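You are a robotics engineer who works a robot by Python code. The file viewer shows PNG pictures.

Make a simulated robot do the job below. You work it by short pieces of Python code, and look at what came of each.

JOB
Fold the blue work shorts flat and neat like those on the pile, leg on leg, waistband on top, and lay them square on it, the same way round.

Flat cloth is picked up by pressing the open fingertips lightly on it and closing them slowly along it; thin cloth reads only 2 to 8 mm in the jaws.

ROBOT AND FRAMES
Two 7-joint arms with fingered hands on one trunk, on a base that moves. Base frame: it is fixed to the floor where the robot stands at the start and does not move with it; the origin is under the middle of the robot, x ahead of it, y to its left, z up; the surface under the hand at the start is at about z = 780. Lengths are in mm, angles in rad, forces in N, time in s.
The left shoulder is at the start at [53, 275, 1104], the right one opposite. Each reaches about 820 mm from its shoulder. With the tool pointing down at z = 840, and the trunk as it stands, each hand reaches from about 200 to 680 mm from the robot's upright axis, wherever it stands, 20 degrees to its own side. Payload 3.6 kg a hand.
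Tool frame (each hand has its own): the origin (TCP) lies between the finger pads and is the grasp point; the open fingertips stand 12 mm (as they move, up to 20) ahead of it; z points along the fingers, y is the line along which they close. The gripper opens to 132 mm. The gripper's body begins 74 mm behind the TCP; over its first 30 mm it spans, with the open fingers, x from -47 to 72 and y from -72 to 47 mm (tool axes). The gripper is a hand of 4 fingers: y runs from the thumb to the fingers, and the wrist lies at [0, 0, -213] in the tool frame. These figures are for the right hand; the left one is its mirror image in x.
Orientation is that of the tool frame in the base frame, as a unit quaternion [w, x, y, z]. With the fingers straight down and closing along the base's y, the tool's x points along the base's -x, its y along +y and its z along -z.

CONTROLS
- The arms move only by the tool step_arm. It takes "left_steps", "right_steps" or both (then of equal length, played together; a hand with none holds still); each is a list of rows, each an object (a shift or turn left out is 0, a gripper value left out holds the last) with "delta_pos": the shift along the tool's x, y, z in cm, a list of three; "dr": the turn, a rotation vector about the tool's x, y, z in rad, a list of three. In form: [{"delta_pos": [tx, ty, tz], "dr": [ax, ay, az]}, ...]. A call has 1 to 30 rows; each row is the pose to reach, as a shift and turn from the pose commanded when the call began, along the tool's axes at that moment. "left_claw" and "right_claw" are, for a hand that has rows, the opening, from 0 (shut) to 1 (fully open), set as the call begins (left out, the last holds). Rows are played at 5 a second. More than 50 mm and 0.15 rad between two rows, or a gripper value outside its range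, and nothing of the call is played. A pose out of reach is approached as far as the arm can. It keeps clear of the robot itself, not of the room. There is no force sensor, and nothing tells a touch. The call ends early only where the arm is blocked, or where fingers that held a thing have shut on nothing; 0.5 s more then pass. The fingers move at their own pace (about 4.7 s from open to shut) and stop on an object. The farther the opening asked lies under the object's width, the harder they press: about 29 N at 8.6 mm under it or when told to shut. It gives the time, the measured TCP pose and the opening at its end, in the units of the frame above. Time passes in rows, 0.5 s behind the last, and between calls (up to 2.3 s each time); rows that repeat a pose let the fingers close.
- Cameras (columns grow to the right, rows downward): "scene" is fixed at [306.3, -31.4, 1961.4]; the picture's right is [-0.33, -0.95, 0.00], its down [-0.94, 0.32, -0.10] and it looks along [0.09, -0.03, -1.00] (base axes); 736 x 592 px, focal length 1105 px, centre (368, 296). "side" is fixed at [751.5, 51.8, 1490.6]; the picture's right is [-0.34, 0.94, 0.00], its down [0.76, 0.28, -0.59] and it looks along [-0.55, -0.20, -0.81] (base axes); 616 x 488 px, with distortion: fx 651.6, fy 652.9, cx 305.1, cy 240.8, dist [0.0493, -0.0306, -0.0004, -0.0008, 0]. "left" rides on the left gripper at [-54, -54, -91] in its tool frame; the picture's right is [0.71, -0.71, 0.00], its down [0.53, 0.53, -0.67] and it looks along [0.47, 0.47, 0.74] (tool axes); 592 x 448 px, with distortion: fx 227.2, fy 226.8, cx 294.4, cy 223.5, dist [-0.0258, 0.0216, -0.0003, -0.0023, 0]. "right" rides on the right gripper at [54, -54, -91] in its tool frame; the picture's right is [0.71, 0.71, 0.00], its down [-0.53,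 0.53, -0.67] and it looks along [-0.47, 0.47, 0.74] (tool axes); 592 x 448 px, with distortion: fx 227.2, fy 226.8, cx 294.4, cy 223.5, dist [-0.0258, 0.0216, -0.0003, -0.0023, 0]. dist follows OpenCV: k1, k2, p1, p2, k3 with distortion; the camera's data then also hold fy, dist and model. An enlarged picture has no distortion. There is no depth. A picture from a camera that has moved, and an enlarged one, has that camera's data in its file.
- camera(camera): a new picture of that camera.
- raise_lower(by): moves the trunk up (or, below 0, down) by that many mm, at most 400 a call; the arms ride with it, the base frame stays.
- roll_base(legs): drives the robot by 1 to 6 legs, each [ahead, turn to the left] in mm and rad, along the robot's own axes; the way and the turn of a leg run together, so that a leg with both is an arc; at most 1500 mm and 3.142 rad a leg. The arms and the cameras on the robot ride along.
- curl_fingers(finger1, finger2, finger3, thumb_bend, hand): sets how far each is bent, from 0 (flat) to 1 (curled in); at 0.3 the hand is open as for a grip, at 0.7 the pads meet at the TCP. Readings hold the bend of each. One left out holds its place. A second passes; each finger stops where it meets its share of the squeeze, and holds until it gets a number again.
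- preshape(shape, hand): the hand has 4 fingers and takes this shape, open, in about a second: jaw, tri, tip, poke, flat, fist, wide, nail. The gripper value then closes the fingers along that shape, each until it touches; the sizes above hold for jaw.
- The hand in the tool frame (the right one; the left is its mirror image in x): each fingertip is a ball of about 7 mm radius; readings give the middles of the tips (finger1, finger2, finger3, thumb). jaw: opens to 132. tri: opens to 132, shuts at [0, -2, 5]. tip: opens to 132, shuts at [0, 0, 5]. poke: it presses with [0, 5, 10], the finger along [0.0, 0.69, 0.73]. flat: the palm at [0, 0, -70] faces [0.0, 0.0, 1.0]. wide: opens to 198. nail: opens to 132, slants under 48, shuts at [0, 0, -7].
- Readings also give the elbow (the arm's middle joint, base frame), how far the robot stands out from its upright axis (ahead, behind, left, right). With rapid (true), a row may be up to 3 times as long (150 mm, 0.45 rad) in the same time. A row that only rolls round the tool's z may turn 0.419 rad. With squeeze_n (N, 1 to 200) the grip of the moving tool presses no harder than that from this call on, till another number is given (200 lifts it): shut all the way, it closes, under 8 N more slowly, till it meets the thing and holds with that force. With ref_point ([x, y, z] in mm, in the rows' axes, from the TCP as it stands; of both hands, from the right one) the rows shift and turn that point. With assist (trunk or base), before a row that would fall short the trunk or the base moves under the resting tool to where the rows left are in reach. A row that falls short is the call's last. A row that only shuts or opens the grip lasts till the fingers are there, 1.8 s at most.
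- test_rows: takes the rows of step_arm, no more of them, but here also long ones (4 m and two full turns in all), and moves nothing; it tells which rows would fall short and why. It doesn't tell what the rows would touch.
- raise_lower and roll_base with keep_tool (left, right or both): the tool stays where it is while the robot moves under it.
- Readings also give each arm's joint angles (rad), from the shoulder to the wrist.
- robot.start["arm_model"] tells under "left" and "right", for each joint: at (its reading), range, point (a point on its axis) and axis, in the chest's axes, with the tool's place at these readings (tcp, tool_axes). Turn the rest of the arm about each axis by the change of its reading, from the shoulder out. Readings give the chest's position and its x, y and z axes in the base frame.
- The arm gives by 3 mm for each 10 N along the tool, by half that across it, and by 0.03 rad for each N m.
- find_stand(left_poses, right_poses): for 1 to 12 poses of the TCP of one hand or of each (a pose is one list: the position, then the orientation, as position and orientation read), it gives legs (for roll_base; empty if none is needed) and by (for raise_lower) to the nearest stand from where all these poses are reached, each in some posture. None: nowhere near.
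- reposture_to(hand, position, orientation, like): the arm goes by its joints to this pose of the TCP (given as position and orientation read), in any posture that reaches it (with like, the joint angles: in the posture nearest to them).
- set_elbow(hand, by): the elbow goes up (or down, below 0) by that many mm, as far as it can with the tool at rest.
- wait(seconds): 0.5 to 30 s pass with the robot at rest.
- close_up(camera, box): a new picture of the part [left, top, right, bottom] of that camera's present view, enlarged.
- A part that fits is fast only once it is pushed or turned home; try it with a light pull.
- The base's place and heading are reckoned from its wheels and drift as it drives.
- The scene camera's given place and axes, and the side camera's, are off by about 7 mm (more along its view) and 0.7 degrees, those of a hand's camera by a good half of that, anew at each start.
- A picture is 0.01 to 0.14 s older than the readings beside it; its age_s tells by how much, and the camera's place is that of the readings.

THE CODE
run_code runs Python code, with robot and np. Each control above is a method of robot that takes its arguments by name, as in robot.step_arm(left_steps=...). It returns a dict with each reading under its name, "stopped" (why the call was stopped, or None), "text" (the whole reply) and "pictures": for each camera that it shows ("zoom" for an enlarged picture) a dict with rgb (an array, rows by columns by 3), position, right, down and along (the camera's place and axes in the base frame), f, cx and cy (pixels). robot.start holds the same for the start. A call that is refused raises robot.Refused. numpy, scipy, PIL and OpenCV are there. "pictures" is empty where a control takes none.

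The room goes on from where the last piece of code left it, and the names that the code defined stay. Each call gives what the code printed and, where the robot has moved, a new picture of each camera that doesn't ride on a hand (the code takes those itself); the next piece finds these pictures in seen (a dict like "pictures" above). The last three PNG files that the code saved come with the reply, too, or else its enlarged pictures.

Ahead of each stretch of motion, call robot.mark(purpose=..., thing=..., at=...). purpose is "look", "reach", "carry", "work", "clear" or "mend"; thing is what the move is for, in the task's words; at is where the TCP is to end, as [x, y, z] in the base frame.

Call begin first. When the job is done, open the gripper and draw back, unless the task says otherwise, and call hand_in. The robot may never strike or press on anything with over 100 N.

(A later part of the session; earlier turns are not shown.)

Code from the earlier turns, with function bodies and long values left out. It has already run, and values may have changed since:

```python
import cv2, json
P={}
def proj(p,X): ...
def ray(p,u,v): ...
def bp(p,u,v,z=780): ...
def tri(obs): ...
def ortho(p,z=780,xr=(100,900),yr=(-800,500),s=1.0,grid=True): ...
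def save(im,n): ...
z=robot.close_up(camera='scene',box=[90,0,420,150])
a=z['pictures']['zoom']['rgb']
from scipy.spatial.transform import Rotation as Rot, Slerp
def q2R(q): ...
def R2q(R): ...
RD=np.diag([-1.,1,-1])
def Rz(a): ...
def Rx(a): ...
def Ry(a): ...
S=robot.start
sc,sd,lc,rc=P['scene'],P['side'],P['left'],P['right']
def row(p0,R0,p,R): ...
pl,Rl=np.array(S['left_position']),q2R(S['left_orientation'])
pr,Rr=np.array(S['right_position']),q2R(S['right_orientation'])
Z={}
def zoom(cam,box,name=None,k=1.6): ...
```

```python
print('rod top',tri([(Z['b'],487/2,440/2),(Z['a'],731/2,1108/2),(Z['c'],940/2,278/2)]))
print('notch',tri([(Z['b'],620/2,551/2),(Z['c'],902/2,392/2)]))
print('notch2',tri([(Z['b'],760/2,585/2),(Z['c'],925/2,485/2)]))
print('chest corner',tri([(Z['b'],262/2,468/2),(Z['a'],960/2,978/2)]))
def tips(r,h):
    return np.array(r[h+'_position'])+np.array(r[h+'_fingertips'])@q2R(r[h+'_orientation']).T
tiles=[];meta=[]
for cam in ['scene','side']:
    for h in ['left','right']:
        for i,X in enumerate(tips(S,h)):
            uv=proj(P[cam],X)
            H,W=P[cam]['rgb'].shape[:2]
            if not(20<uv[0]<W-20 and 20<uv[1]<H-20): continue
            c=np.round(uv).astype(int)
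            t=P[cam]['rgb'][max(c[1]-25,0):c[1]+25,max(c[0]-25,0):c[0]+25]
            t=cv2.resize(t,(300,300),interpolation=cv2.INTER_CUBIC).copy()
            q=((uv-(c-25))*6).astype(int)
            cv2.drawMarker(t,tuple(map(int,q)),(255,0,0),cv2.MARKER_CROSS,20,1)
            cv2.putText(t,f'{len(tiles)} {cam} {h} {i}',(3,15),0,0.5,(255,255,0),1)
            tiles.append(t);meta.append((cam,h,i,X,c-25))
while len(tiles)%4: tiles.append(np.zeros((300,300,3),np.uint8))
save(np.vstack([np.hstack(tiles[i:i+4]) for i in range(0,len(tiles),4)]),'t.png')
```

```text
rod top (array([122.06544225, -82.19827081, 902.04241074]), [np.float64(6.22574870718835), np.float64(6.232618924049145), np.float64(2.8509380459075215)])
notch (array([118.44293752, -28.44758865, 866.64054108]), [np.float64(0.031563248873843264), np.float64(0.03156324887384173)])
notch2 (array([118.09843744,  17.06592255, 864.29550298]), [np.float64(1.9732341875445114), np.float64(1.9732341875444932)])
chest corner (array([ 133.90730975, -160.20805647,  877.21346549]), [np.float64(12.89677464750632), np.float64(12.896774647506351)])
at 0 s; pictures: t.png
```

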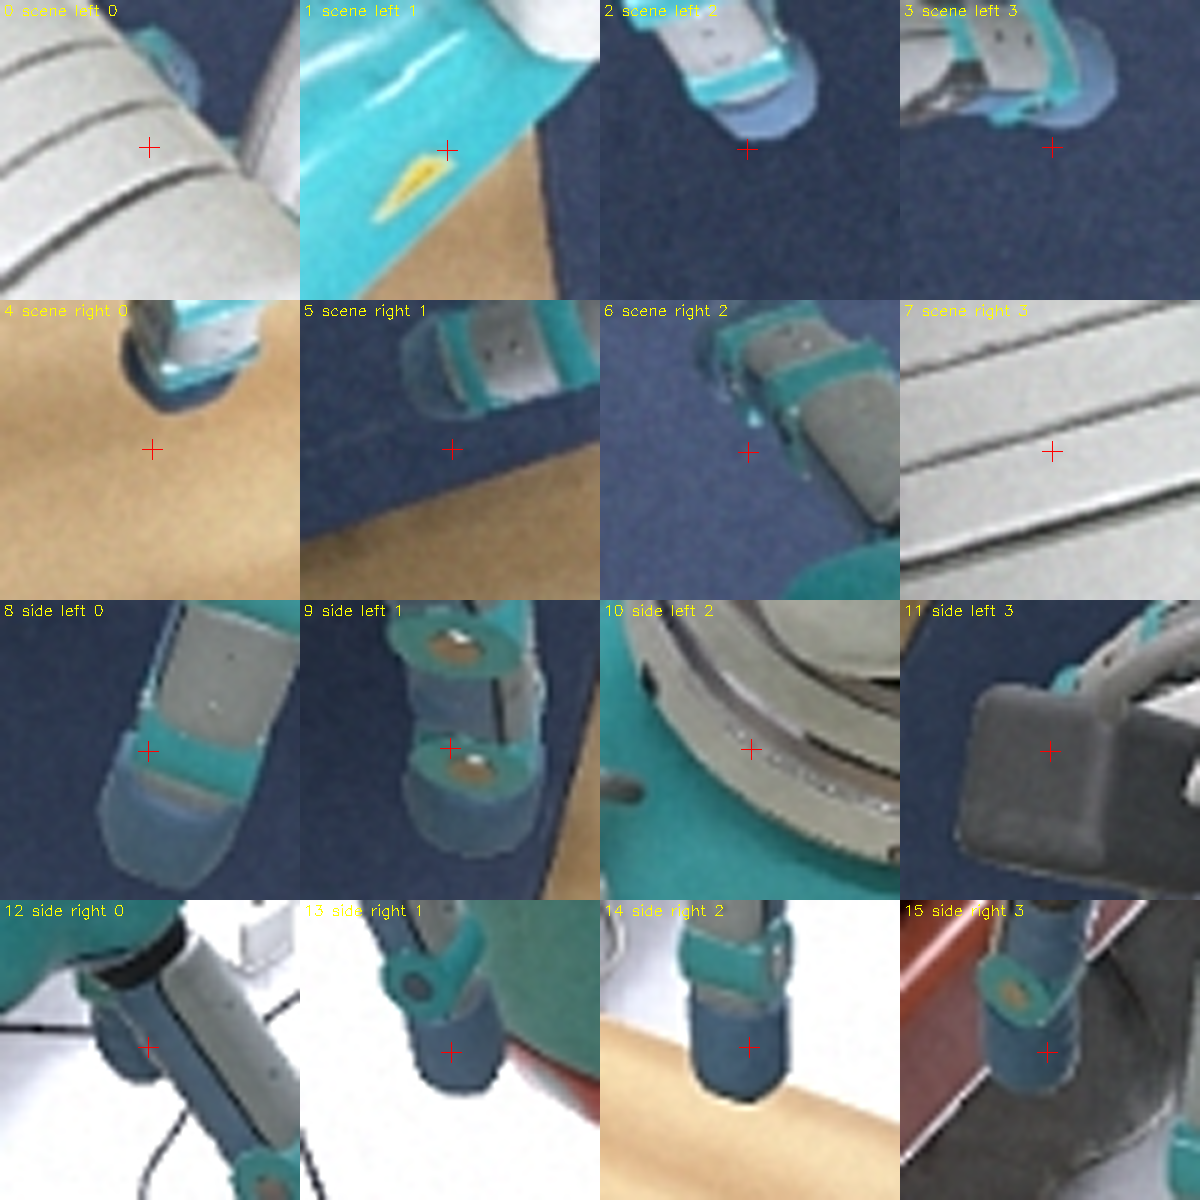

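```python
from scipy.optimize import least_squares
tipobs={2:(162,88),3:(160,72),4:(177,60),5:(152,62),6:(145,55),8:(172,228),9:(172,200),13:(158,152),14:(141,158),15:(130,150)}
def corr(p,c):
    q=dict(p); R=Rot.from_rotvec(c[3:]).as_matrix()
    q['position']=np.array(p['position'])+c[:3]
    for k in ['right','down','along']: q[k]=R@np.array(p[k])
    return q
feat={'crotch':[('scene',Z['a'],371/2,152/2),('right',Z['c'],98/2,721/2),('side',sd,288,377.5)],
'ihL':[('scene',Z['a'],443/2,679/2),('right',Z['c'],412/2,555/2),('side',sd,366,261)],
'ihR':[('scene',Z['a'],625/2,618/2),('right',Z['c'],330/2,455/2),('side',sd,317,244),('left',lc,501.5,112.5)],
'ohL':[('scene',sc,135,505),('side',sd,589.5,327),('left',lc,314,235)],
'wL':[('scene',sc,111,48),('right',rc,258.5,301)],
'notchR':[('scene',sc,616+660/1.6/3.345,40+517/1.6/2.69),('side',sd,72.5,304)],
}
del feat['notchR']
names=list(feat); cams=['scene','side','left','right']
def res(v):
    C={c:v[6*i:6*i+6] for i,c in enumerate(cams)}; off={'left':v[24:27],'right':v[27:30]}; zt=v[30]; F=v[31:].reshape(-1,2)
    r=[]
    for c in cams:
        k=1 if c in('scene','side') else 0.55
        t=C[c][:3]-(off[c] if c in off else 0)
        r+=list(t/(5*k))+list(C[c][3:]/(0.009*k))
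    r+=list(off['left']/2)+list(off['right']/2)+[(zt-782)/4]
    for i,(u,vv) in tipobs.items():
        cam,h,j,X,o=meta[i]
        r+=list((proj(corr(P[cam],C[cam]),X+off[h])-(o+np.array([u,vv])/6))/2)
    for n,f in zip(names,F):
        for c,p,u,vv in feat[n]:
            r+=list((proj(corr(p,C[c]),[f[0],f[1],zt])-[u,vv])/1.0)
    return np.array(r)
v0=np.r_[np.zeros(30),782,np.concatenate([bp(feat[n][0][1],*feat[n][0][2:])[:2] for n in names])]
sol=least_squares(res,v0,x_scale=np.r_[np.tile([1,1,1,.002,.002,.002],4),np.ones(len(v0)-24)]);v=sol.x
np.set_printoptions(suppress=True,precision=3,linewidth=150)
print(sol.cost,np.abs(sol.fun).max());print(v[:24].reshape(4,6),v[24:31]);print(dict(zip(names,v[31:].reshape(-1,2).round(1))))
CC={c:v[6*i:6*i+6].copy() for i,c in enumerate(cams)}
def line3(p1,a1,b1,p2,a2,b2):
    def pl(p,a,b):
        o,d=ray(p,*a);_,e=ray(p,*b);n=np.cross(d,e);return n,n@o
    n1,c1=pl(p1,a1,b1);n2,c2=pl(p2,a2,b2)
    return [np.linalg.solve(np.array([n1,n2,[0,0,1]]),[c1,c2,z]).round() for z in (865,780,740)]
Za,Zb,Zc=corr(Z['a'],CC['scene']),corr(Z['b'],CC['side']),corr(Z['c'],CC['right'])
print('mid rod',line3(Zb,(487/2,440/2),(552/2,828/2),Zc,(940/2,278/2),(670/2,318/2)))
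print('right rod',line3(Zb,(318/2,487/2),(290/2,737/2),Zc,(770/2,55/2),(495/2,52/2)))
print('right rod',line3(Za,(868/2,1022/2),(793/2,905/2),Zc,(770/2,55/2),(495/2,52/2)))
save(ortho(corr(sc,CC['scene']),z=782),'o1.png');save(ortho(corr(sd,CC['side']),z=782),'o2.png')
```

```text
15.431637589121582 1.6137616439674516
[[-2.566  0.674 -0.638  0.005  0.007 -0.008]
 [-8.069 -3.648 -3.009 -0.004 -0.004 -0.006]
 [ 3.675 -0.988 -2.412 -0.    -0.003  0.001]
 [-0.051  2.442  2.76  -0.     0.003  0.004]] [  1.306  -0.264  -2.195   0.396   0.739   2.604 782.701]
{'crotch': array([456.5, -78.8]), 'ihL': array([269.5, -39.6]), 'ihR': array([ 268., -108.]), 'ohL': array([275.6, 241.5]), 'wL': array([753.7, 111.1])}
mid rod [array([120., -69., 865.]), array([129., -45., 780.]), array([133., -35., 740.])]
right rod [array([ 109., -134.,  865.]), array([ 110., -138.,  780.]), array([ 111., -140.,  740.])]
right rod [array([ 110., -135.,  865.]), array([ 112., -140.,  780.]), array([ 113., -142.,  740.])]
at 0 s; pictures: o1.png, o2.png
```

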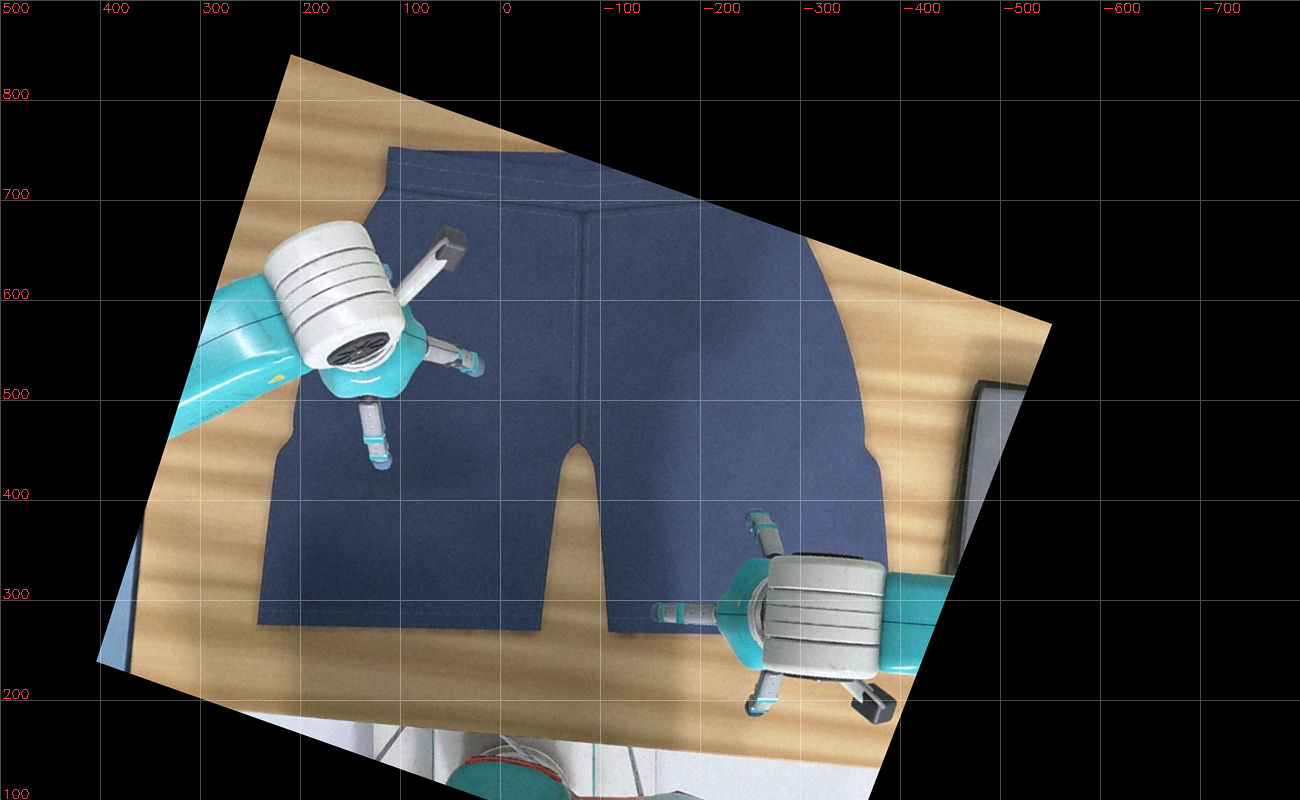

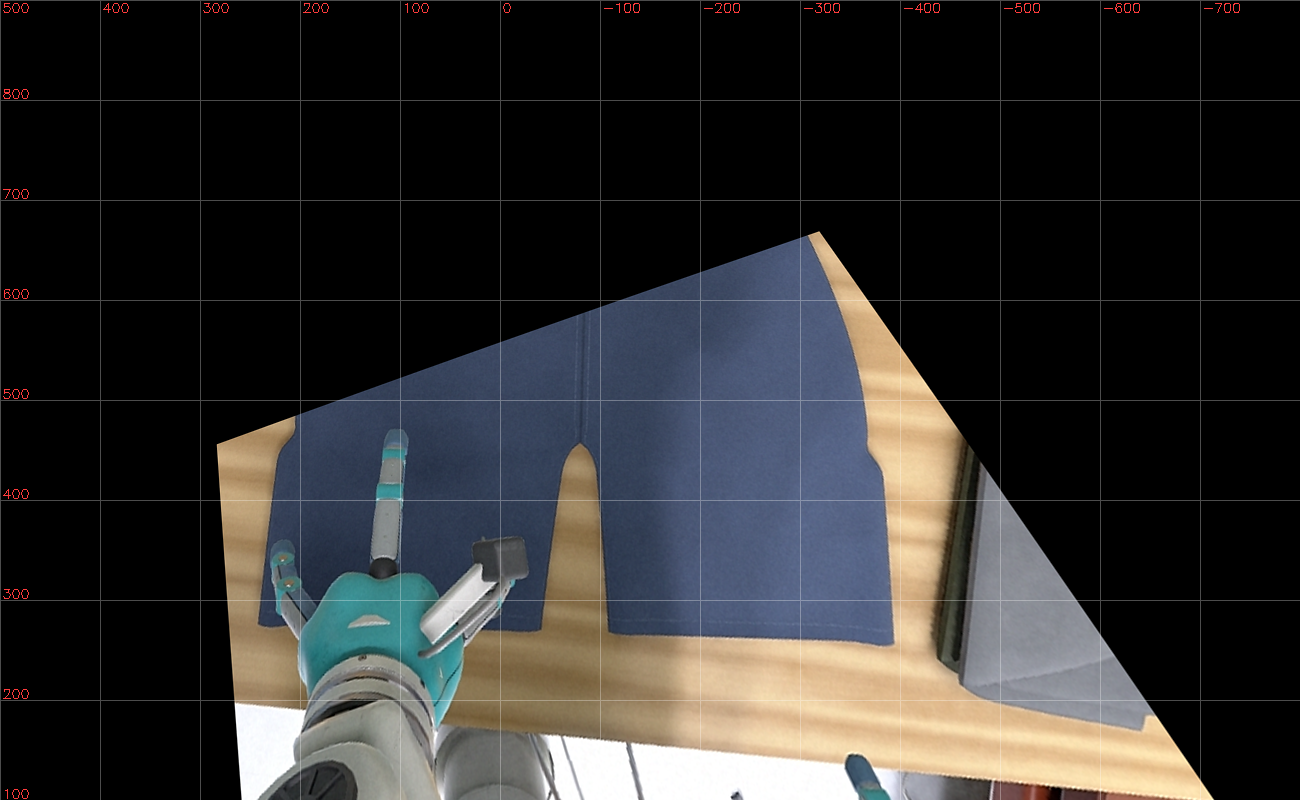

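```python
def tilt(az,ang):
    # fingers lean towards azimuth az by ang degrees
    ax=np.array([np.sin(np.radians(az)),-np.cos(np.radians(az)),0])
    return Rot.from_rotvec(ax*np.radians(ang)).as_matrix()
print(tilt(0,30)@RD[:,2],tilt(90,30)@RD[:,2])
cur={'left':[pl.copy(),Rl.copy()],'right':[pr.copy(),Rr.copy()]}
last=S
def tobase(p,R,b):
    # pose that is, to the robot as it stands now, what (p,R) is to the robot standing at b
    x,y,h=last['robot x, y, heading']
    M=Rz(np.degrees(h)-b[2])
    return M@(np.array(p,float)-[b[0],b[1],0])+[x,y,0],M@R
def test(L=None,Rr_=None):
    kw={}
    if L: kw['left_steps']=[row(*cur['left'],p,R) for p,R in L]
    if Rr_: kw['right_steps']=[row(*cur['right'],p,R) for p,R in Rr_]
    return robot.test_rows(**kw)['text']
H0=np.array([297,215,800.]);W0=np.array([728,88,800.])
print(test(None,[((320,50,900),RD),(H0+[0,0,40],RD),(H0,RD)]))
print(test([((520,200,1050),RD)]*3,[((320,50,900),RD),(H0+[0,0,40],RD),(H0,RD)]))
for hd in (-25,-30,-35):
  for Hm,Rm in [((330,60,880),tilt(90,25)@RD),((340,30,900),tilt(90,35)@RD)]:
    b=(-20,0,hd)
    print(hd,Hm,test([tobase(W0+[-60,0,120],RD,b),tobase(W0,RD,b)],[tobase(Hm,Rm,b)]*2))
for hd in (-50,-58):
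    b=(-20,0,hd)
    print(hd,test([tobase((722,-84,930),RD,b),tobase((720,-235,810),tilt(0,10)@RD,b)],[tobase((290,-150,950),tilt(90,20)@RD,b),tobase((285,-345,810),tilt(90,35)@RD,b)]))
```

```text
[ 0.5    0.    -0.866] [ 0.     0.5   -0.866]
right hand would fall short: row 2, 3 (row 2: the arm would meet the robot's body; short by 87.0 mm and 0.0 rad; no clear posture reaches the last pose from here; it does with the tool turned by [0.524, 0.0, 0.0] rad about the base axes; with assist the robot looks for a place from which the rows are in reach)
right fingertips at the last pose, as now bent (base frame): [[225.0, 215.0, 797.0], [297.0, 287.0, 797.0], [369.0, 215.0, 797.0], [297.0, 142.0, 797.0]]
right hand would fall short: row 2, 3 (row 2: the arm would meet the robot's body; short by 87.0 mm and 0.0 rad; no clear posture reaches the last pose from here; it does with the tool turned by [0.524, 0.0, 0.0] rad about the base axes; with assist the robot looks for a place from which the rows are in reach)
left fingertips at the last pose, as now bent (base frame): [[592.0, 200.0, 1046.0], [518.0, 273.0, 1046.0], [446.0, 200.0, 1046.0], [519.0, 127.0, 1046.0]]
right fingertips at the last pose, as now bent (base frame): [[225.0, 215.0, 797.0], [297.0, 287.0, 797.0], [369.0, 215.0, 797.0], [297.0, 142.0, 797.0]]
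-25 (330, 60, 880) left hand would fall short: row 2 (row 2: the arm is stretched; short by 6.0 mm and 0.0 rad; the last pose is in reach with the trunk moved by -50.0 mm; with assist the robot looks for a place from which the rows are in reach)
left fingertips at the last pose, as now bent (base frame): [[709.0, 424.0, 796.0], [612.0, 460.0, 796.0], [576.0, 363.0, 796.0], [673.0, 327.0, 796.0]]
right fingertips at the last pose, as now bent (base frame): [[229.0, 172.0, 877.0], [266.0, 261.0, 907.0], [359.0, 232.0, 877.0], [322.0, 142.0, 846.0]]
-25 (340, 30, 900) left hand would fall short: row 2 (row 2: the arm is stretched; short by 6.0 mm and 0.0 rad; the last pose is in reach with the trunk moved by -50.0 mm; with assist the robot looks for a place from which the rows are in reach)
left fingertips at the last pose, as now bent (base frame): [[709.0, 424.0, 796.0], [612.0, 460.0, 796.0], [576.0, 363.0, 796.0], [673.0, 327.0, 796.0]]
right fingertips at the last pose, as now bent (base frame): [[250.0, 149.0, 897.0], [290.0, 233.0, 939.0], [381.0, 210.0, 898.0], [340.0, 125.0, 856.0]]
-30 (330, 60, 880) right hand would fall short: row 1, 2 (row 1: the arm would meet the robot's body; short by 4.0 mm and 0.0 rad; the last pose is in reach with the trunk moved by -250.0 mm; with assist the robot looks for a place from which the rows are in reach)
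left fingertips at the last pose, as now bent (base frame): [[669.0, 484.0, 796.0], [569.0, 511.0, 796.0], [542.0, 411.0, 796.0], [642.0, 384.0, 796.0]]
right fingertips at the last pose, as now bent (base frame): [[213.0, 191.0, 877.0], [243.0, 283.0, 907.0], [338.0, 262.0, 877.0], [308.0, 169.0, 846.0]]
-30 (340, 30, 900) every row is in reach
left fingertips at the last pose, as now bent (base frame): [[669.0, 484.0, 796.0], [569.0, 511.0, 796.0], [542.0, 411.0, 796.0], [642.0, 384.0, 796.0]]
right fingertips at the last pose, as now bent (base frame): [[236.0, 170.0, 898.0], [269.0, 257.0, 939.0], [361.0, 242.0, 898.0], [328.0, 154.0, 856.0]]
-35 (330, 60, 880) right hand would fall short: row 1, 2 (row 1: the arm would meet the robot's body; short by 41.0 mm and 0.07 rad; the last pose is in reach with the trunk moved by -300.0 mm; with assist the robot looks for a place from which the rows are in reach)
left fingertips at the last pose, as now bent (base frame): [[624.0, 541.0, 796.0], [522.0, 558.0, 796.0], [504.0, 457.0, 796.0], [606.0, 439.0, 796.0]]
right fingertips at the last pose, as now bent (base frame): [[195.0, 208.0, 877.0], [217.0, 303.0, 908.0], [313.0, 291.0, 877.0], [292.0, 195.0, 846.0]]
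-35 (340, 30, 900) every row is in reach
left fingertips at the last pose, as now bent (base frame): [[624.0, 541.0, 796.0], [522.0, 558.0, 796.0], [504.0, 457.0, 796.0], [606.0, 439.0, 796.0]]
right fingertips at the last pose, as now bent (base frame): [[220.0, 190.0, 897.0], [245.0, 279.0, 939.0], [338.0, 272.0, 898.0], [313.0, 182.0, 856.0]]
-50 every row is in reach
left fingertips at the last pose, as now bent (base frame): [[704.0, 469.0, 819.0], [602.0, 461.0, 806.0], [612.0, 359.0, 794.0], [714.0, 367.0, 806.0]]
right fingertips at the last pose, as now bent (base frame): [[414.0, -44.0, 807.0], [416.0, 49.0, 849.0], [507.0, 66.0, 808.0], [507.0, -27.0, 766.0]]
-58 right hand would fall short: row 1 (row 1: the arm would meet the robot's body; short by 3.0 mm and 0.0 rad; another posture of the arm reaches the last pose; with assist the robot looks for a place from which the rows are in reach)
left fingertips at the last pose, as now bent (base frame): [[632.0, 562.0, 819.0], [532.0, 540.0, 806.0], [556.0, 440.0, 794.0], [656.0, 463.0, 806.0]]
right fingertips at the last pose, as now bent (base frame): [[416.0, 14.0, 807.0], [405.0, 106.0, 849.0], [493.0, 136.0, 808.0], [505.0, 43.0, 766.0]]
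at 0 s; pictures: scene, side
```

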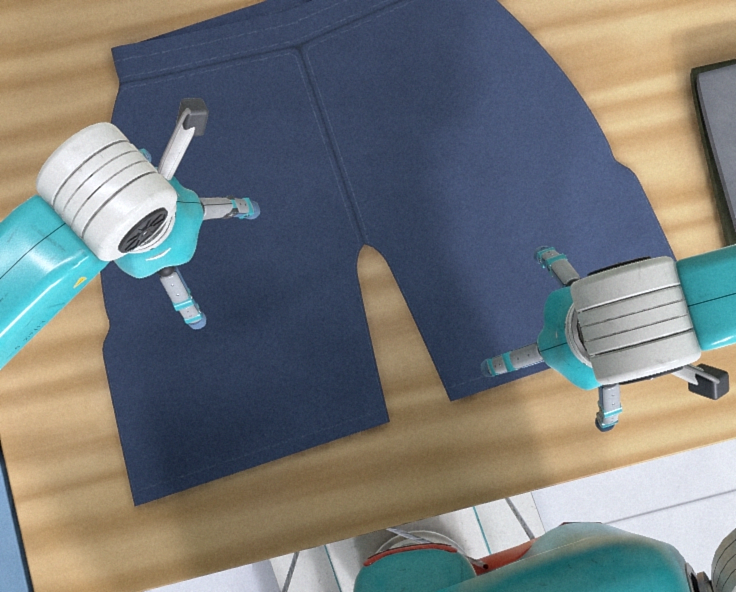

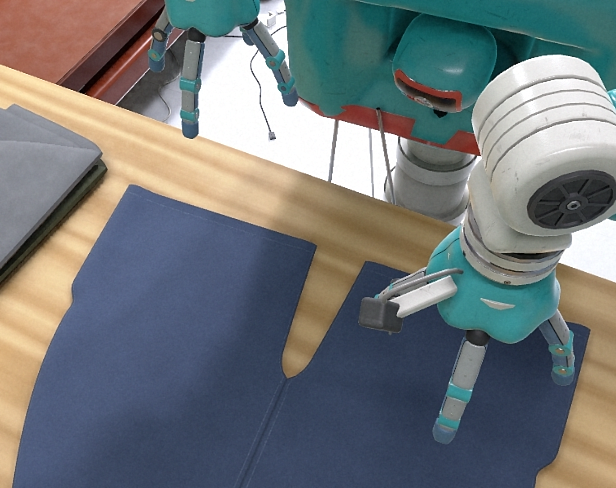

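```python
def short(t): return ' | '.join(l[:230] for l in t.split('\n') if 'fingertips' not in l)
for hd in (8,12,16,20,24):
    b=(3,-2,hd)
    print(hd,short(test([((520,230,1037),RD)]*4,[tobase(p,RD,b) for p in [(340,60,930),H0+[10,0,50],H0+[0,8,-6],H0+[5,-60,70]]])))
```

```text
8 right hand would fall short: row 2, 3, 4 (row 2: the arm would meet the robot's body; short by 40.0 mm and 0.0 rad; another posture of the arm reaches the last pose; with assist the robot looks for a place from which the rows are 
12 right hand would fall short: row 2, 3 (row 2: the arm would meet the robot's body; short by 11.0 mm and 0.0 rad; another posture of the arm reaches the last pose; with assist the robot looks for a place from which the rows are in 
16 every row is in reach
20 every row is in reach
24 every row is in reach
at 0 s; pictures: scene, side
```

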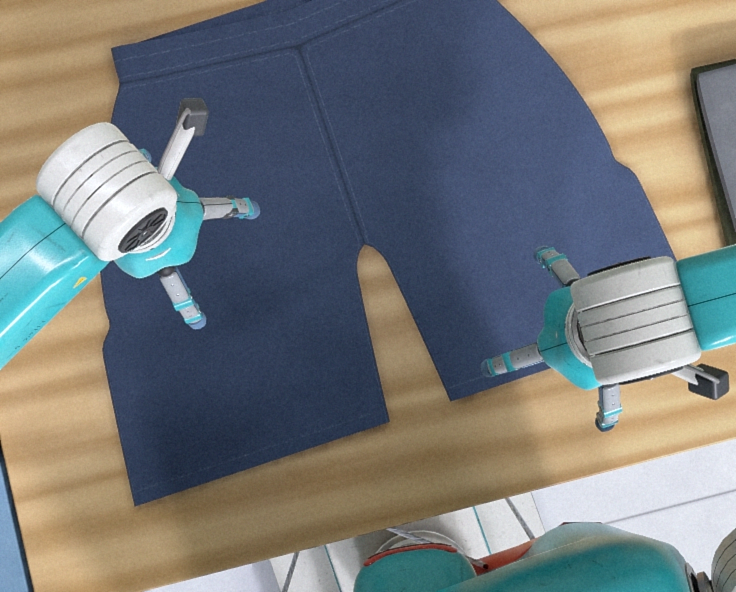

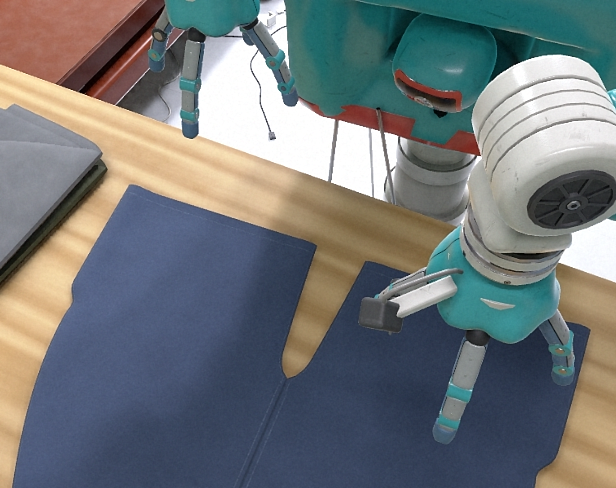

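```python
def upd(r,show=True):
    global last
    last=r
    if show:
        print('t',r['t'],'stopped',r['stopped'],'base',r['robot x, y, heading'],'chest',r['chest position'])
        for h in ['left','right']:
            print(' ',h,r[h+'_position'],r[h+'_orientation'],'gap',r[h+'_finger_gap'],'tips',r[h+'_fingertips'],'bend',r[h+'_bend'],'\n    q',r[h+'_joint angles'],'elb',r[h+'_elbow'])
    return r
def sync():
    for h in ['left','right']: cur[h]=[np.array(last[h+'_position']),q2R(last[h+'_orientation'])]
robot.mark(purpose='reach',thing='left hem corner of the blue work shorts',at=[297,215,800])
r=upd(robot.roll_base(legs=[[-20,0.32]]));print(r['text'][:300])
r=upd(robot.preshape(shape='tip',hand='right'))
r=upd(robot.preshape(shape='tip',hand='left'))
sync()
```

```text
t 1.8 stopped None base [-17.1, -17.6, 0.325] chest [-5.7, -15.0, 1080.3]
  left [412.8, 217.3, 1036.7] [0.002, -0.159, 0.987, -0.001] gap 131.9 tips [[-72.9, -0.4, 4.1], [-0.3, 73.4, 4.6], [73.2, 0.2, 6.2], [0.2, -72.3, 5.1]] bend [0.3, 0.3, 0.3, 0.3] 
    q [1.859, 0.691, -1.271, 1.431, -1.271, 1.702, -0.417] elb [199.2, 409.0, 1204.0]
  right [321.1, -120.5, 1049.6] [-0.002, -0.157, 0.988, -0.001] gap 131.9 tips [[72.1, 0.4, 4.8], [-0.4, 71.8, 5.0], [-72.4, -0.4, 4.9], [0.4, -73.2, 5.5]] bend [0.3, 0.3, 0.3, 0.3] 
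    q [1.862, 1.279, -1.117, 2.32, 2.166, -1.632, -0.061] elb [369.0, -403.9, 1230.8]
t: 1.8
left_position: [412.8, 217.3, 1036.7]
left_orientation: [0.002, -0.159, 0.987, -0.001]
left_finger_gap: 131.9
left_shape: jaw
left_bend: [0.3, 0.3, 0.3, 0.3]
left_fingertips: [[-72.9, -0.4, 4.1], [-0.3, 73.4, 4.6], [73.2, 0.2, 6.2], [0.2, -72.3, 5.1]]
left_joint angles: [1.859, 0.691, -1.271,
t 2.7 stopped None base [-17.3, -17.9, 0.328] chest [-6.2, -15.4, 1080.3]
  left [412.3, 217.7, 1036.9] [0.002, -0.161, 0.987, -0.001] gap 131.9 tips [[-72.9, -0.4, 4.1], [-0.3, 73.4, 4.6], [73.2, 0.2, 6.2], [0.2, -72.3, 5.1]] bend [0.3, 0.3, 0.3, 0.3] 
    q [1.861, 0.688, -1.271, 1.426, -1.271, 1.703, -0.419] elb [198.1, 408.8, 1203.9]
  right [320.8, -120.9, 1049.1] [-0.002, -0.159, 0.987, -0.001] gap 131.9 tips [[94.4, 0.0, -7.6], [-0.4, 71.8, 5.0], [-94.1, -0.1, -8.0], [0.4, -73.2, 5.5]] bend [0.08, 0.3, 0.08, 0.23] 
    q [1.861, 1.283, -1.117, 2.323, 2.166, -1.632, -0.063] elb [370.0, -403.7, 1230.9]
t 3.6 stopped None base [-17.1, -17.6, 0.327] chest [-6.0, -15.0, 1080.3]
  left [412.3, 217.4, 1036.6] [0.002, -0.159, 0.987, -0.001] gap 131.9 tips [[-95.0, 0.1, -7.6], [-0.3, 73.4, 4.6], [94.9, -1.1, -7.9], [0.2, -72.3, 5.1]] bend [0.08, 0.3, 0.07, 0.22] 
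    q [1.859, 0.691, -1.271, 1.431, -1.271, 1.702, -0.417] elb [198.9, 410.1, 1203.6]
  right [320.9, -120.3, 1049.5] [-0.002, -0.158, 0.987, -0.001] gap 131.9 tips [[96.7, 0.5, -9.8], [-0.4, 71.8, 5.0], [-96.7, 0.1, -9.8], [0.4, -73.2, 5.5]] bend [0.06, 0.3, 0.06, 0.3] 
    q [1.862, 1.278, -1.117, 2.32, 2.166, -1.634, -0.061] elb [369.0, -402.9, 1231.2]
at 4 s; pictures: scene, side
```

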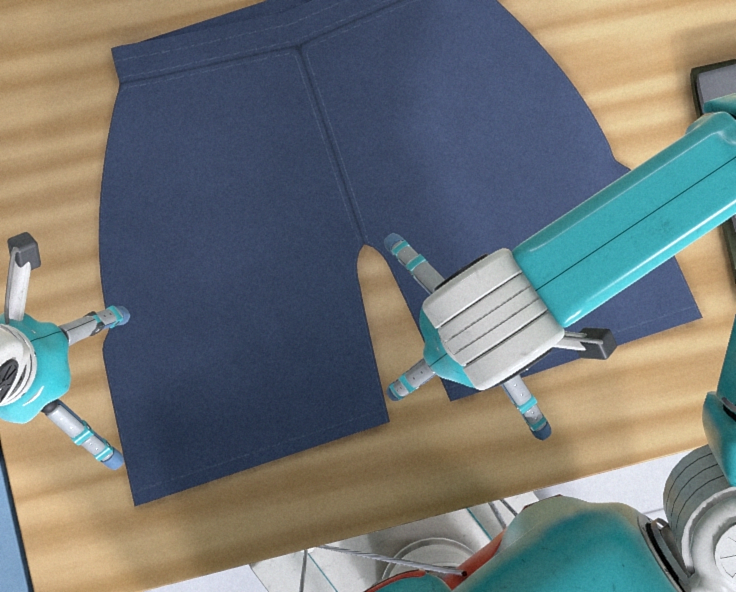

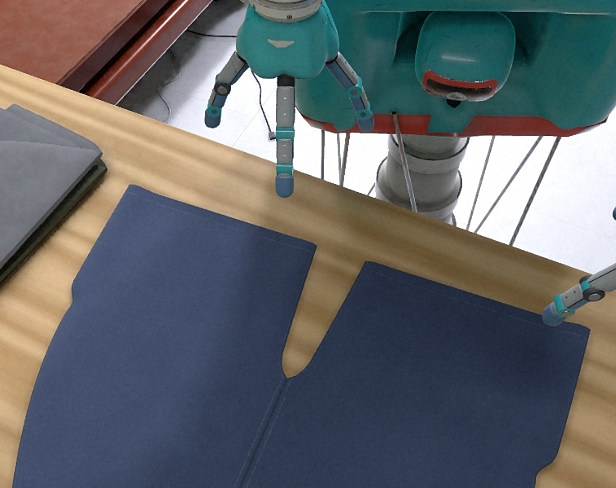

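```python
def cam(c):
    p=robot.camera(camera=c)['pictures'][c]
    return corr(p,CC[c]) if c in('scene','side') else p
def tiptiles(name='t.png',cams_=('scene','side'),hands=('left','right'),idx=(0,1,2,3)):
    tiles=[];meta=[]
    for c in cams_:
        p=cam(c)
        for h in hands:
            for i,X in enumerate(tips(last,h)):
                if i not in idx: continue
                uv=proj(p,X);H,W=p['rgb'].shape[:2]
                if not(25<uv[0]<W-25 and 25<uv[1]<H-25): continue
                cc=np.round(uv).astype(int)
                t=cv2.resize(p['rgb'][cc[1]-25:cc[1]+25,cc[0]-25:cc[0]+25],(300,300),interpolation=cv2.INTER_CUBIC).copy()
                q=((uv-(cc-25))*6).astype(int)
                cv2.drawMarker(t,tuple(map(int,q)),(255,0,0),cv2.MARKER_CROSS,20,1)
                cv2.putText(t,f'{len(tiles)} {c} {h} {i}',(3,15),0,0.5,(255,255,0),1)
                tiles.append(t);meta.append((c,h,i,X,cc-25,p))
    while len(tiles)%4 or not tiles: tiles.append(np.zeros((300,300,3),np.uint8))
    save(np.vstack([np.hstack(tiles[i:i+4]) for i in range(0,len(tiles),4)]),name);return meta
m=tiptiles()
s0=cam('scene');d0=cam('side')
save(ortho(s0,z=782,xr=(200,800),yr=(-450,300),s=1.8),'o1.png')
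```

```text
at 4 s; pictures: t.png, o1.png
```

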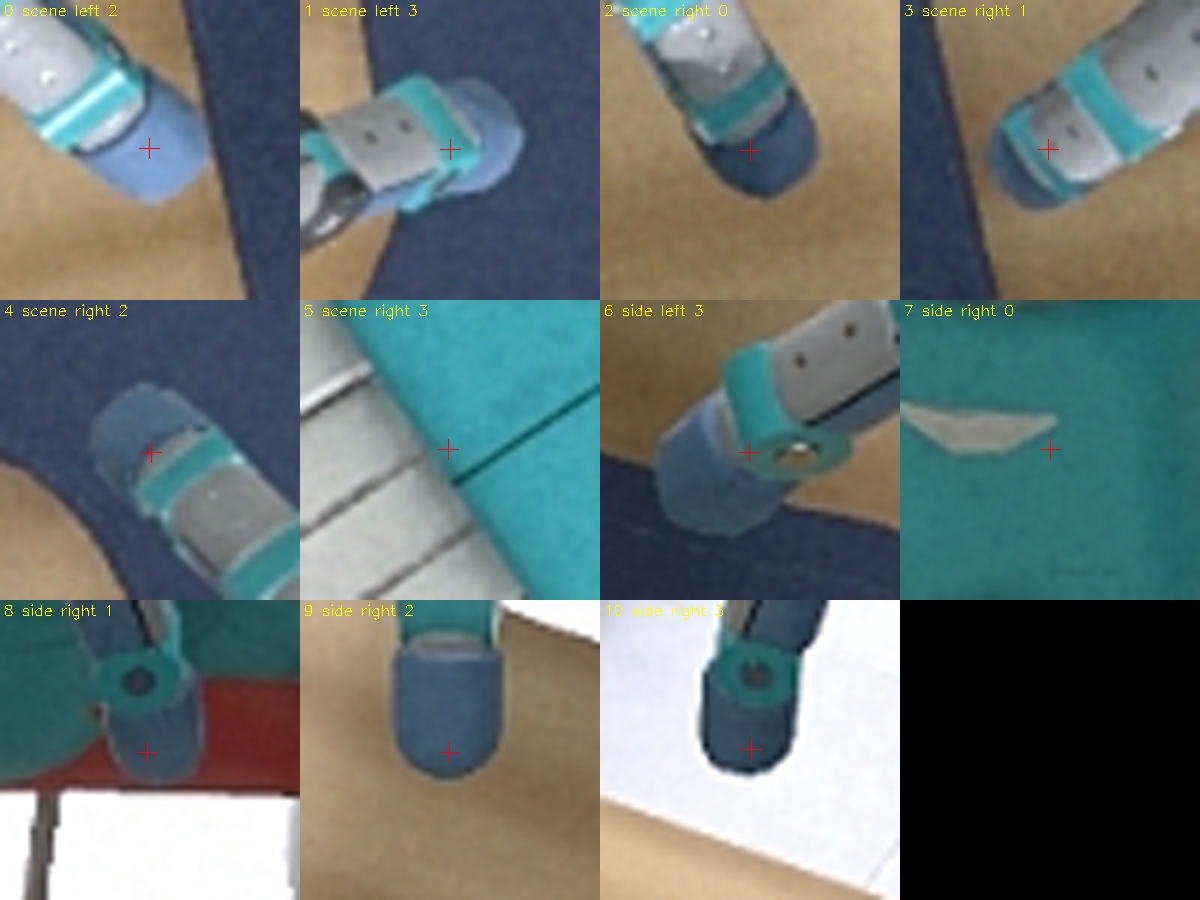

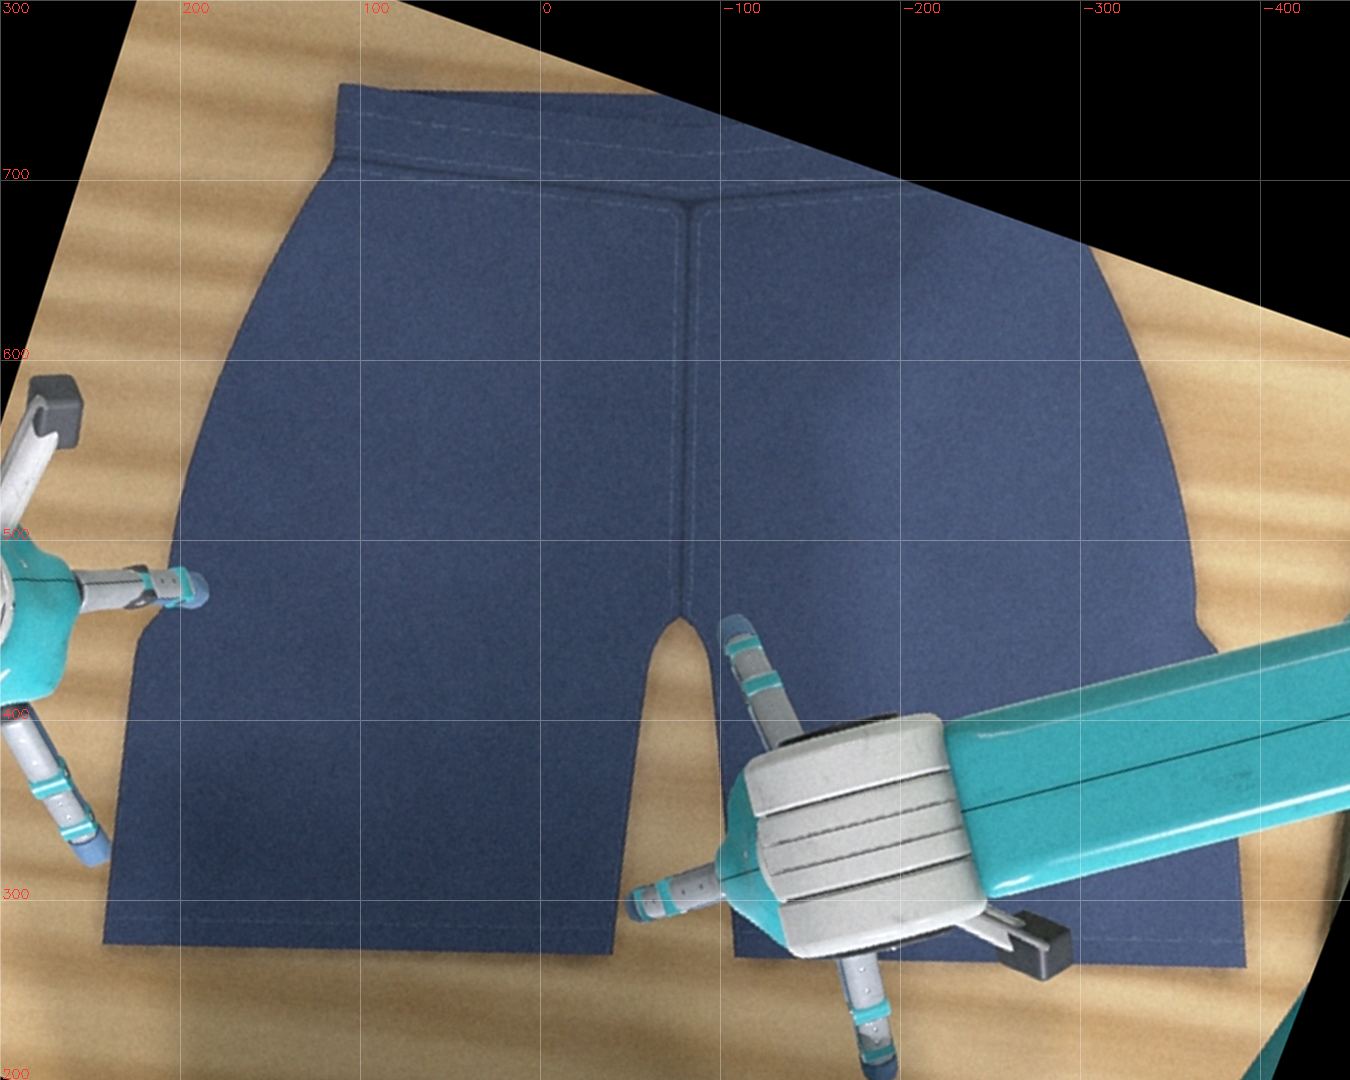

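```python
from scipy.interpolate import PchipInterpolator, CubicSpline
def path(h,wps,n=None,vmax=42,wmax=0.13,ease=True):
    ps=[cur[h][0]]+[np.array(p,float) for p,R in wps]; Rs=[cur[h][1]]+[R for p,R in wps]
    rot=Rot.from_matrix(np.array(Rs))
    d=[max(np.linalg.norm(ps[i+1]-ps[i])/vmax,(rot[i].inv()*rot[i+1]).magnitude()/wmax,1e-3) for i in range(len(wps))]
    s=np.r_[0,np.cumsum(d)]
    f=PchipInterpolator(s,np.array(ps)); sl=Slerp(s,rot)
    def make(n):
        u=np.arange(1,n+1)/n
        if ease: u=0.55*u+0.45*(3*u*u-2*u**3)
        t=np.clip(u*s[-1],0,s[-1]); return list(zip(f(t),sl(t).as_matrix()))
    if n: return make(n)
    n=max(1,int(np.ceil(s[-1])))
    while True:
        o=make(n); a=[tuple(cur[h])]+o
        if all(np.linalg.norm(a[i+1][0]-a[i][0])<=min(49,vmax*1.15) and Rot.from_matrix(a[i][1].T@a[i+1][1]).magnitude()<=min(0.148,wmax*1.15) for i in range(n)): return o
        n+=1
def both(L,R,**k):
    n=max(len(path('left',L,**k)),len(path('right',R,**k)))
    return path('left',L,n=n,**k),path('right',R,n=n,**k)
def play(L=None,R=None,show=True,**kw):
    if L: kw['left_steps']=[row(*cur['left'],p,M) for p,M in L]
    if R: kw['right_steps']=[row(*cur['right'],p,M) for p,M in R]
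    r=robot.step_arm(**kw); upd(r,show)
    for h,X in (('left',L),('right',R)):
        if X:
            cur[h]=[np.array(X[-1][0],float),X[-1][1]]
            e=np.array(r[h+'_position'])-cur[h][0]
            print(h,'err',e.round(1),'rot',Rot.from_matrix(q2R(r[h+'_orientation'])@cur[h][1].T).as_rotvec().round(3),'gap',r[h+'_finger_gap'])
    if r['stopped']: print('STOPPED',r['stopped'],r['text'][-600:])
    return r
def chest2base(p):
    x,y,h=last['robot x, y, heading']; return Rz(np.degrees(h))@np.array(p,float)+[x,y,0]
H0=np.array([298,207,800.])
Lw=[(chest2base((540,380,1037)),Rz(18.7+20)@RD)]
Rw=[((335,40,985),Rz(10)@RD),((305,185,880),RD),((298,207,822),RD)]
L,R=both(Lw,Rw)
print(len(L),short(test(L,R+[]))); print(short(test(L+[L[-1]],R+[((298,207,792),RD)])))
```

```text
12 every row is in reach
every row is in reach
at 4 s; pictures: scene, side
```

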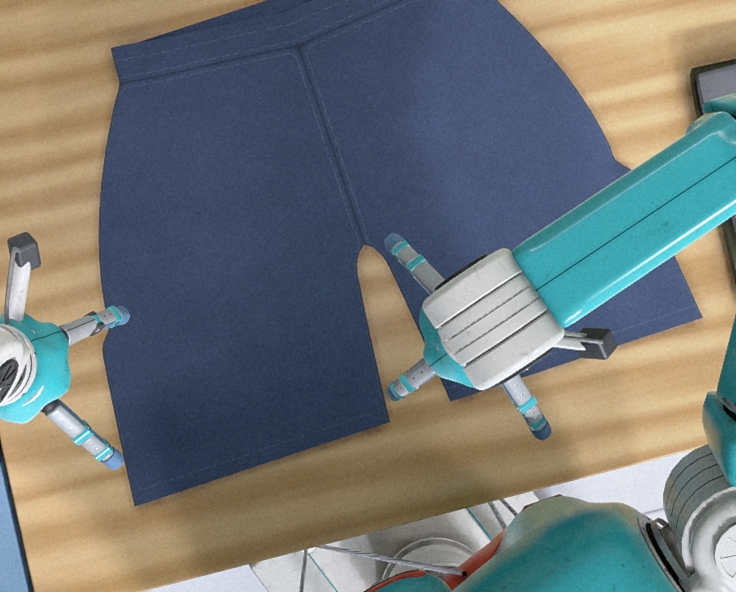

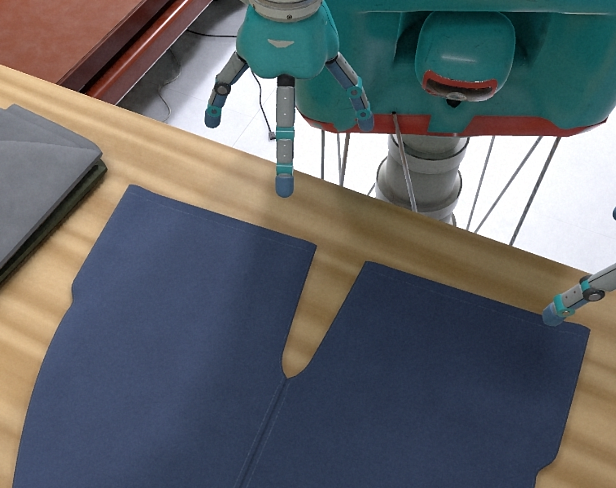

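```python
Lw=[(chest2base((540,380,1037)),Rz(46)@RD)]
L,R=path('left',Lw,n=16),path('right',Rw,n=16)
r=play(L,R,left_claw=40/132,right_claw=40/132)
m=tiptiles(hands=('right',))
h0=cam('right'); save(cv2.resize(h0['rgb'],None,fx=2,fy=2,interpolation=cv2.INTER_CUBIC),'r.png')
```

```text
t 7.9 stopped None base [-17.1, -17.6, 0.325] chest [-5.8, -14.9, 1081.3]
  left [373.2, 516.2, 1037.0] [0.0, -0.388, 0.922, 0.003] gap 39.9 tips [[-95.0, 0.1, -7.6], [0.5, 26.7, 4.6], [94.9, -1.1, -7.9], [0.0, -27.0, 4.9]] bend [0.06, 0.58, 0.06, 0.58] 
    q [1.691, 1.182, -1.292, 1.25, -1.358, 1.775, -0.644] elb [90.1, 523.0, 1187.8]
  right [297.5, 206.7, 823.7] [-0.002, 0.001, 1.0, 0.0] gap 39.1 tips [[96.7, 0.5, -9.8], [-0.6, 26.2, 5.4], [-96.7, 0.1, -9.8], [-0.2, -27.5, 4.9]] bend [0.06, 0.58, 0.06, 0.58] 
    q [1.752, 0.079, -1.534, 1.344, 1.686, -1.307, 0.344] elb [363.9, -66.1, 1110.0]
left err [ 1.   0.5 -0. ] rot [ 0.006  0.002 -0.006] gap 39.9
right err [-0.5 -0.3  1.7] rot [ 0.     0.004 -0.002] gap 39.1
at 8 s; pictures: scene, side, t.png, r.png
```

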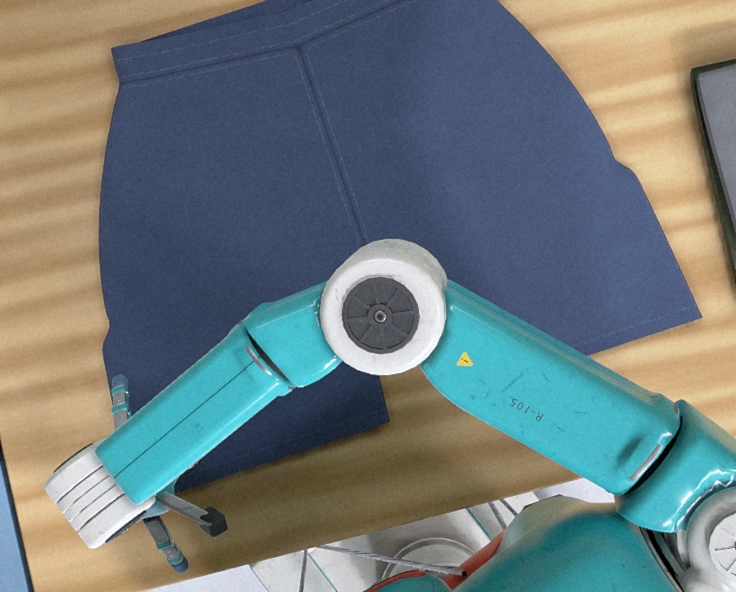

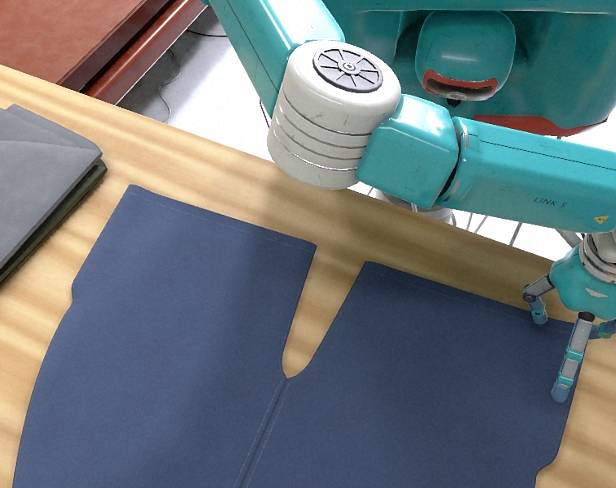

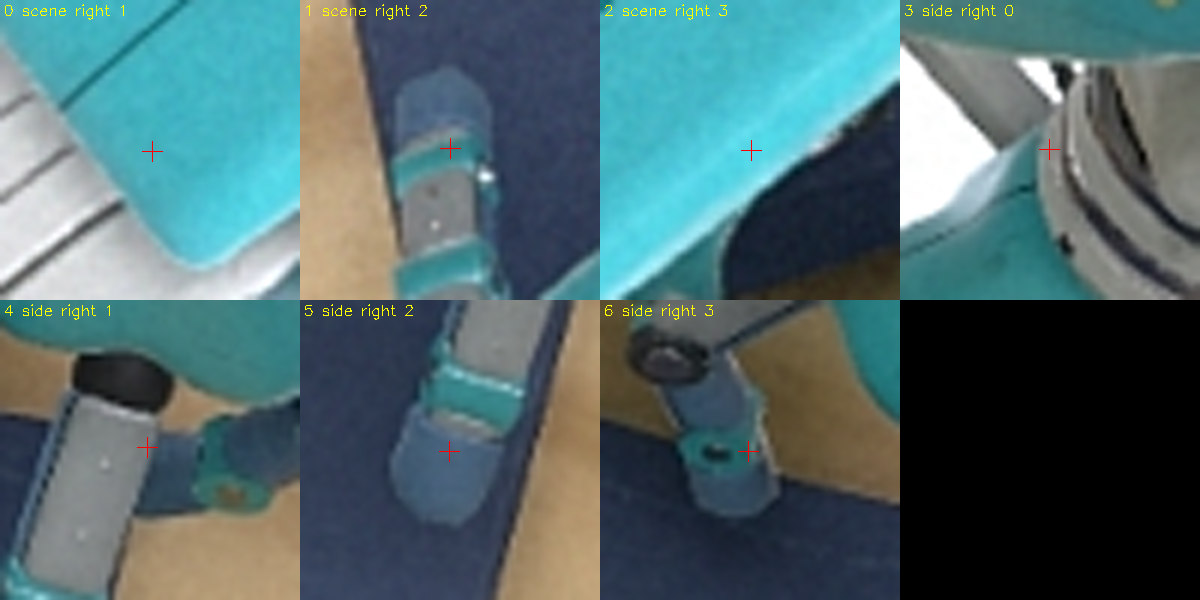

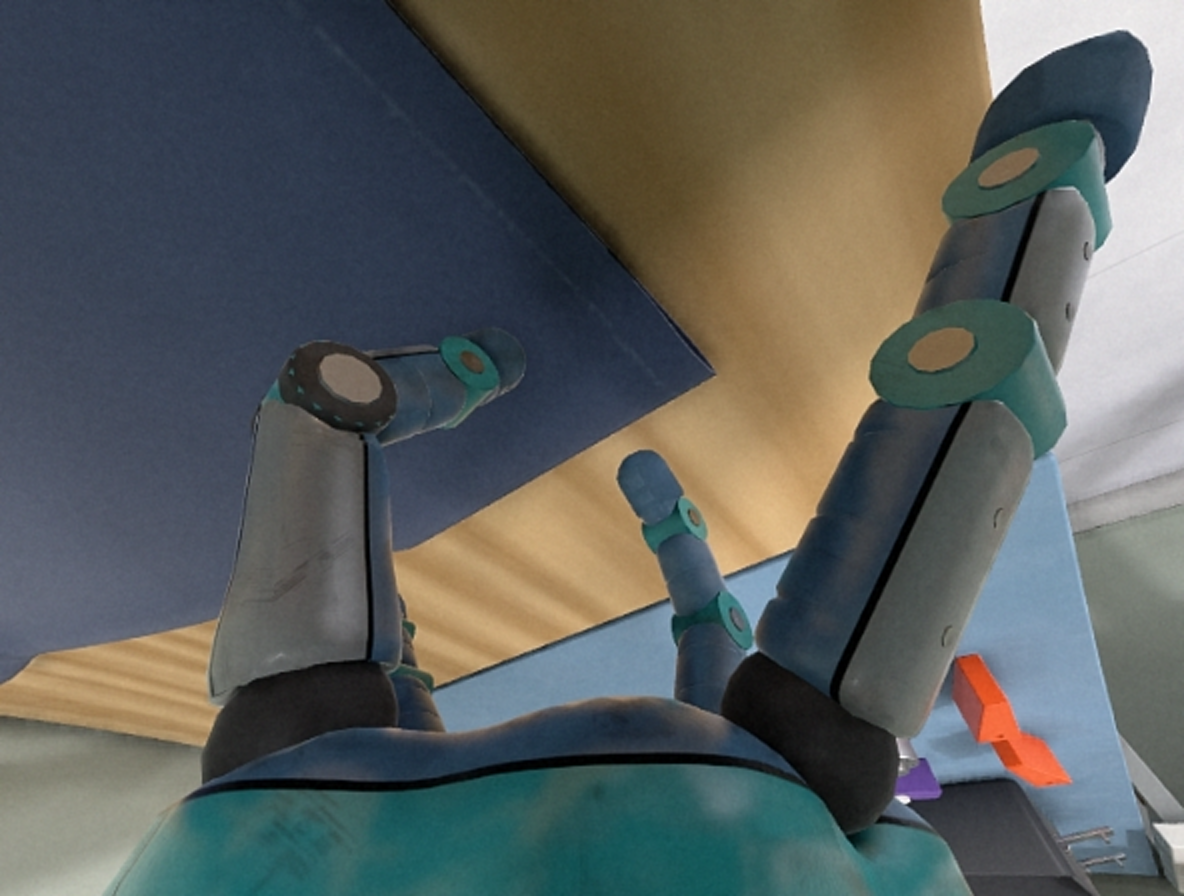

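```python
print(proj(h0,tips(last,'right'))*2)
for z in (778,783,788):
    print(z,bp(h0,716/2,374/2,z).round(1),bp(h0,400/2,551/2,z).round(1),bp(h0,392/2,2/2,z).round(1))
z=zoom('right',[230,110,410,270],'z1.png',2)
```

```text
[[1071.103  110.723]
 [ 650.117  469.132]
 [ 391.285  601.188]
 [ 507.743  357.118]]
778 [273.9 246.6 778. ] [447.7 221.4 778. ] [269.1 119.  778. ]
783 [272.8 243.2 783. ] [440.3 218.9 783. ] [268.1 120.2 783. ]
788 [271.7 239.8 788. ] [432.8 216.4 788. ] [267.2 121.5 788. ]
at 8 s; pictures: z1.png
```

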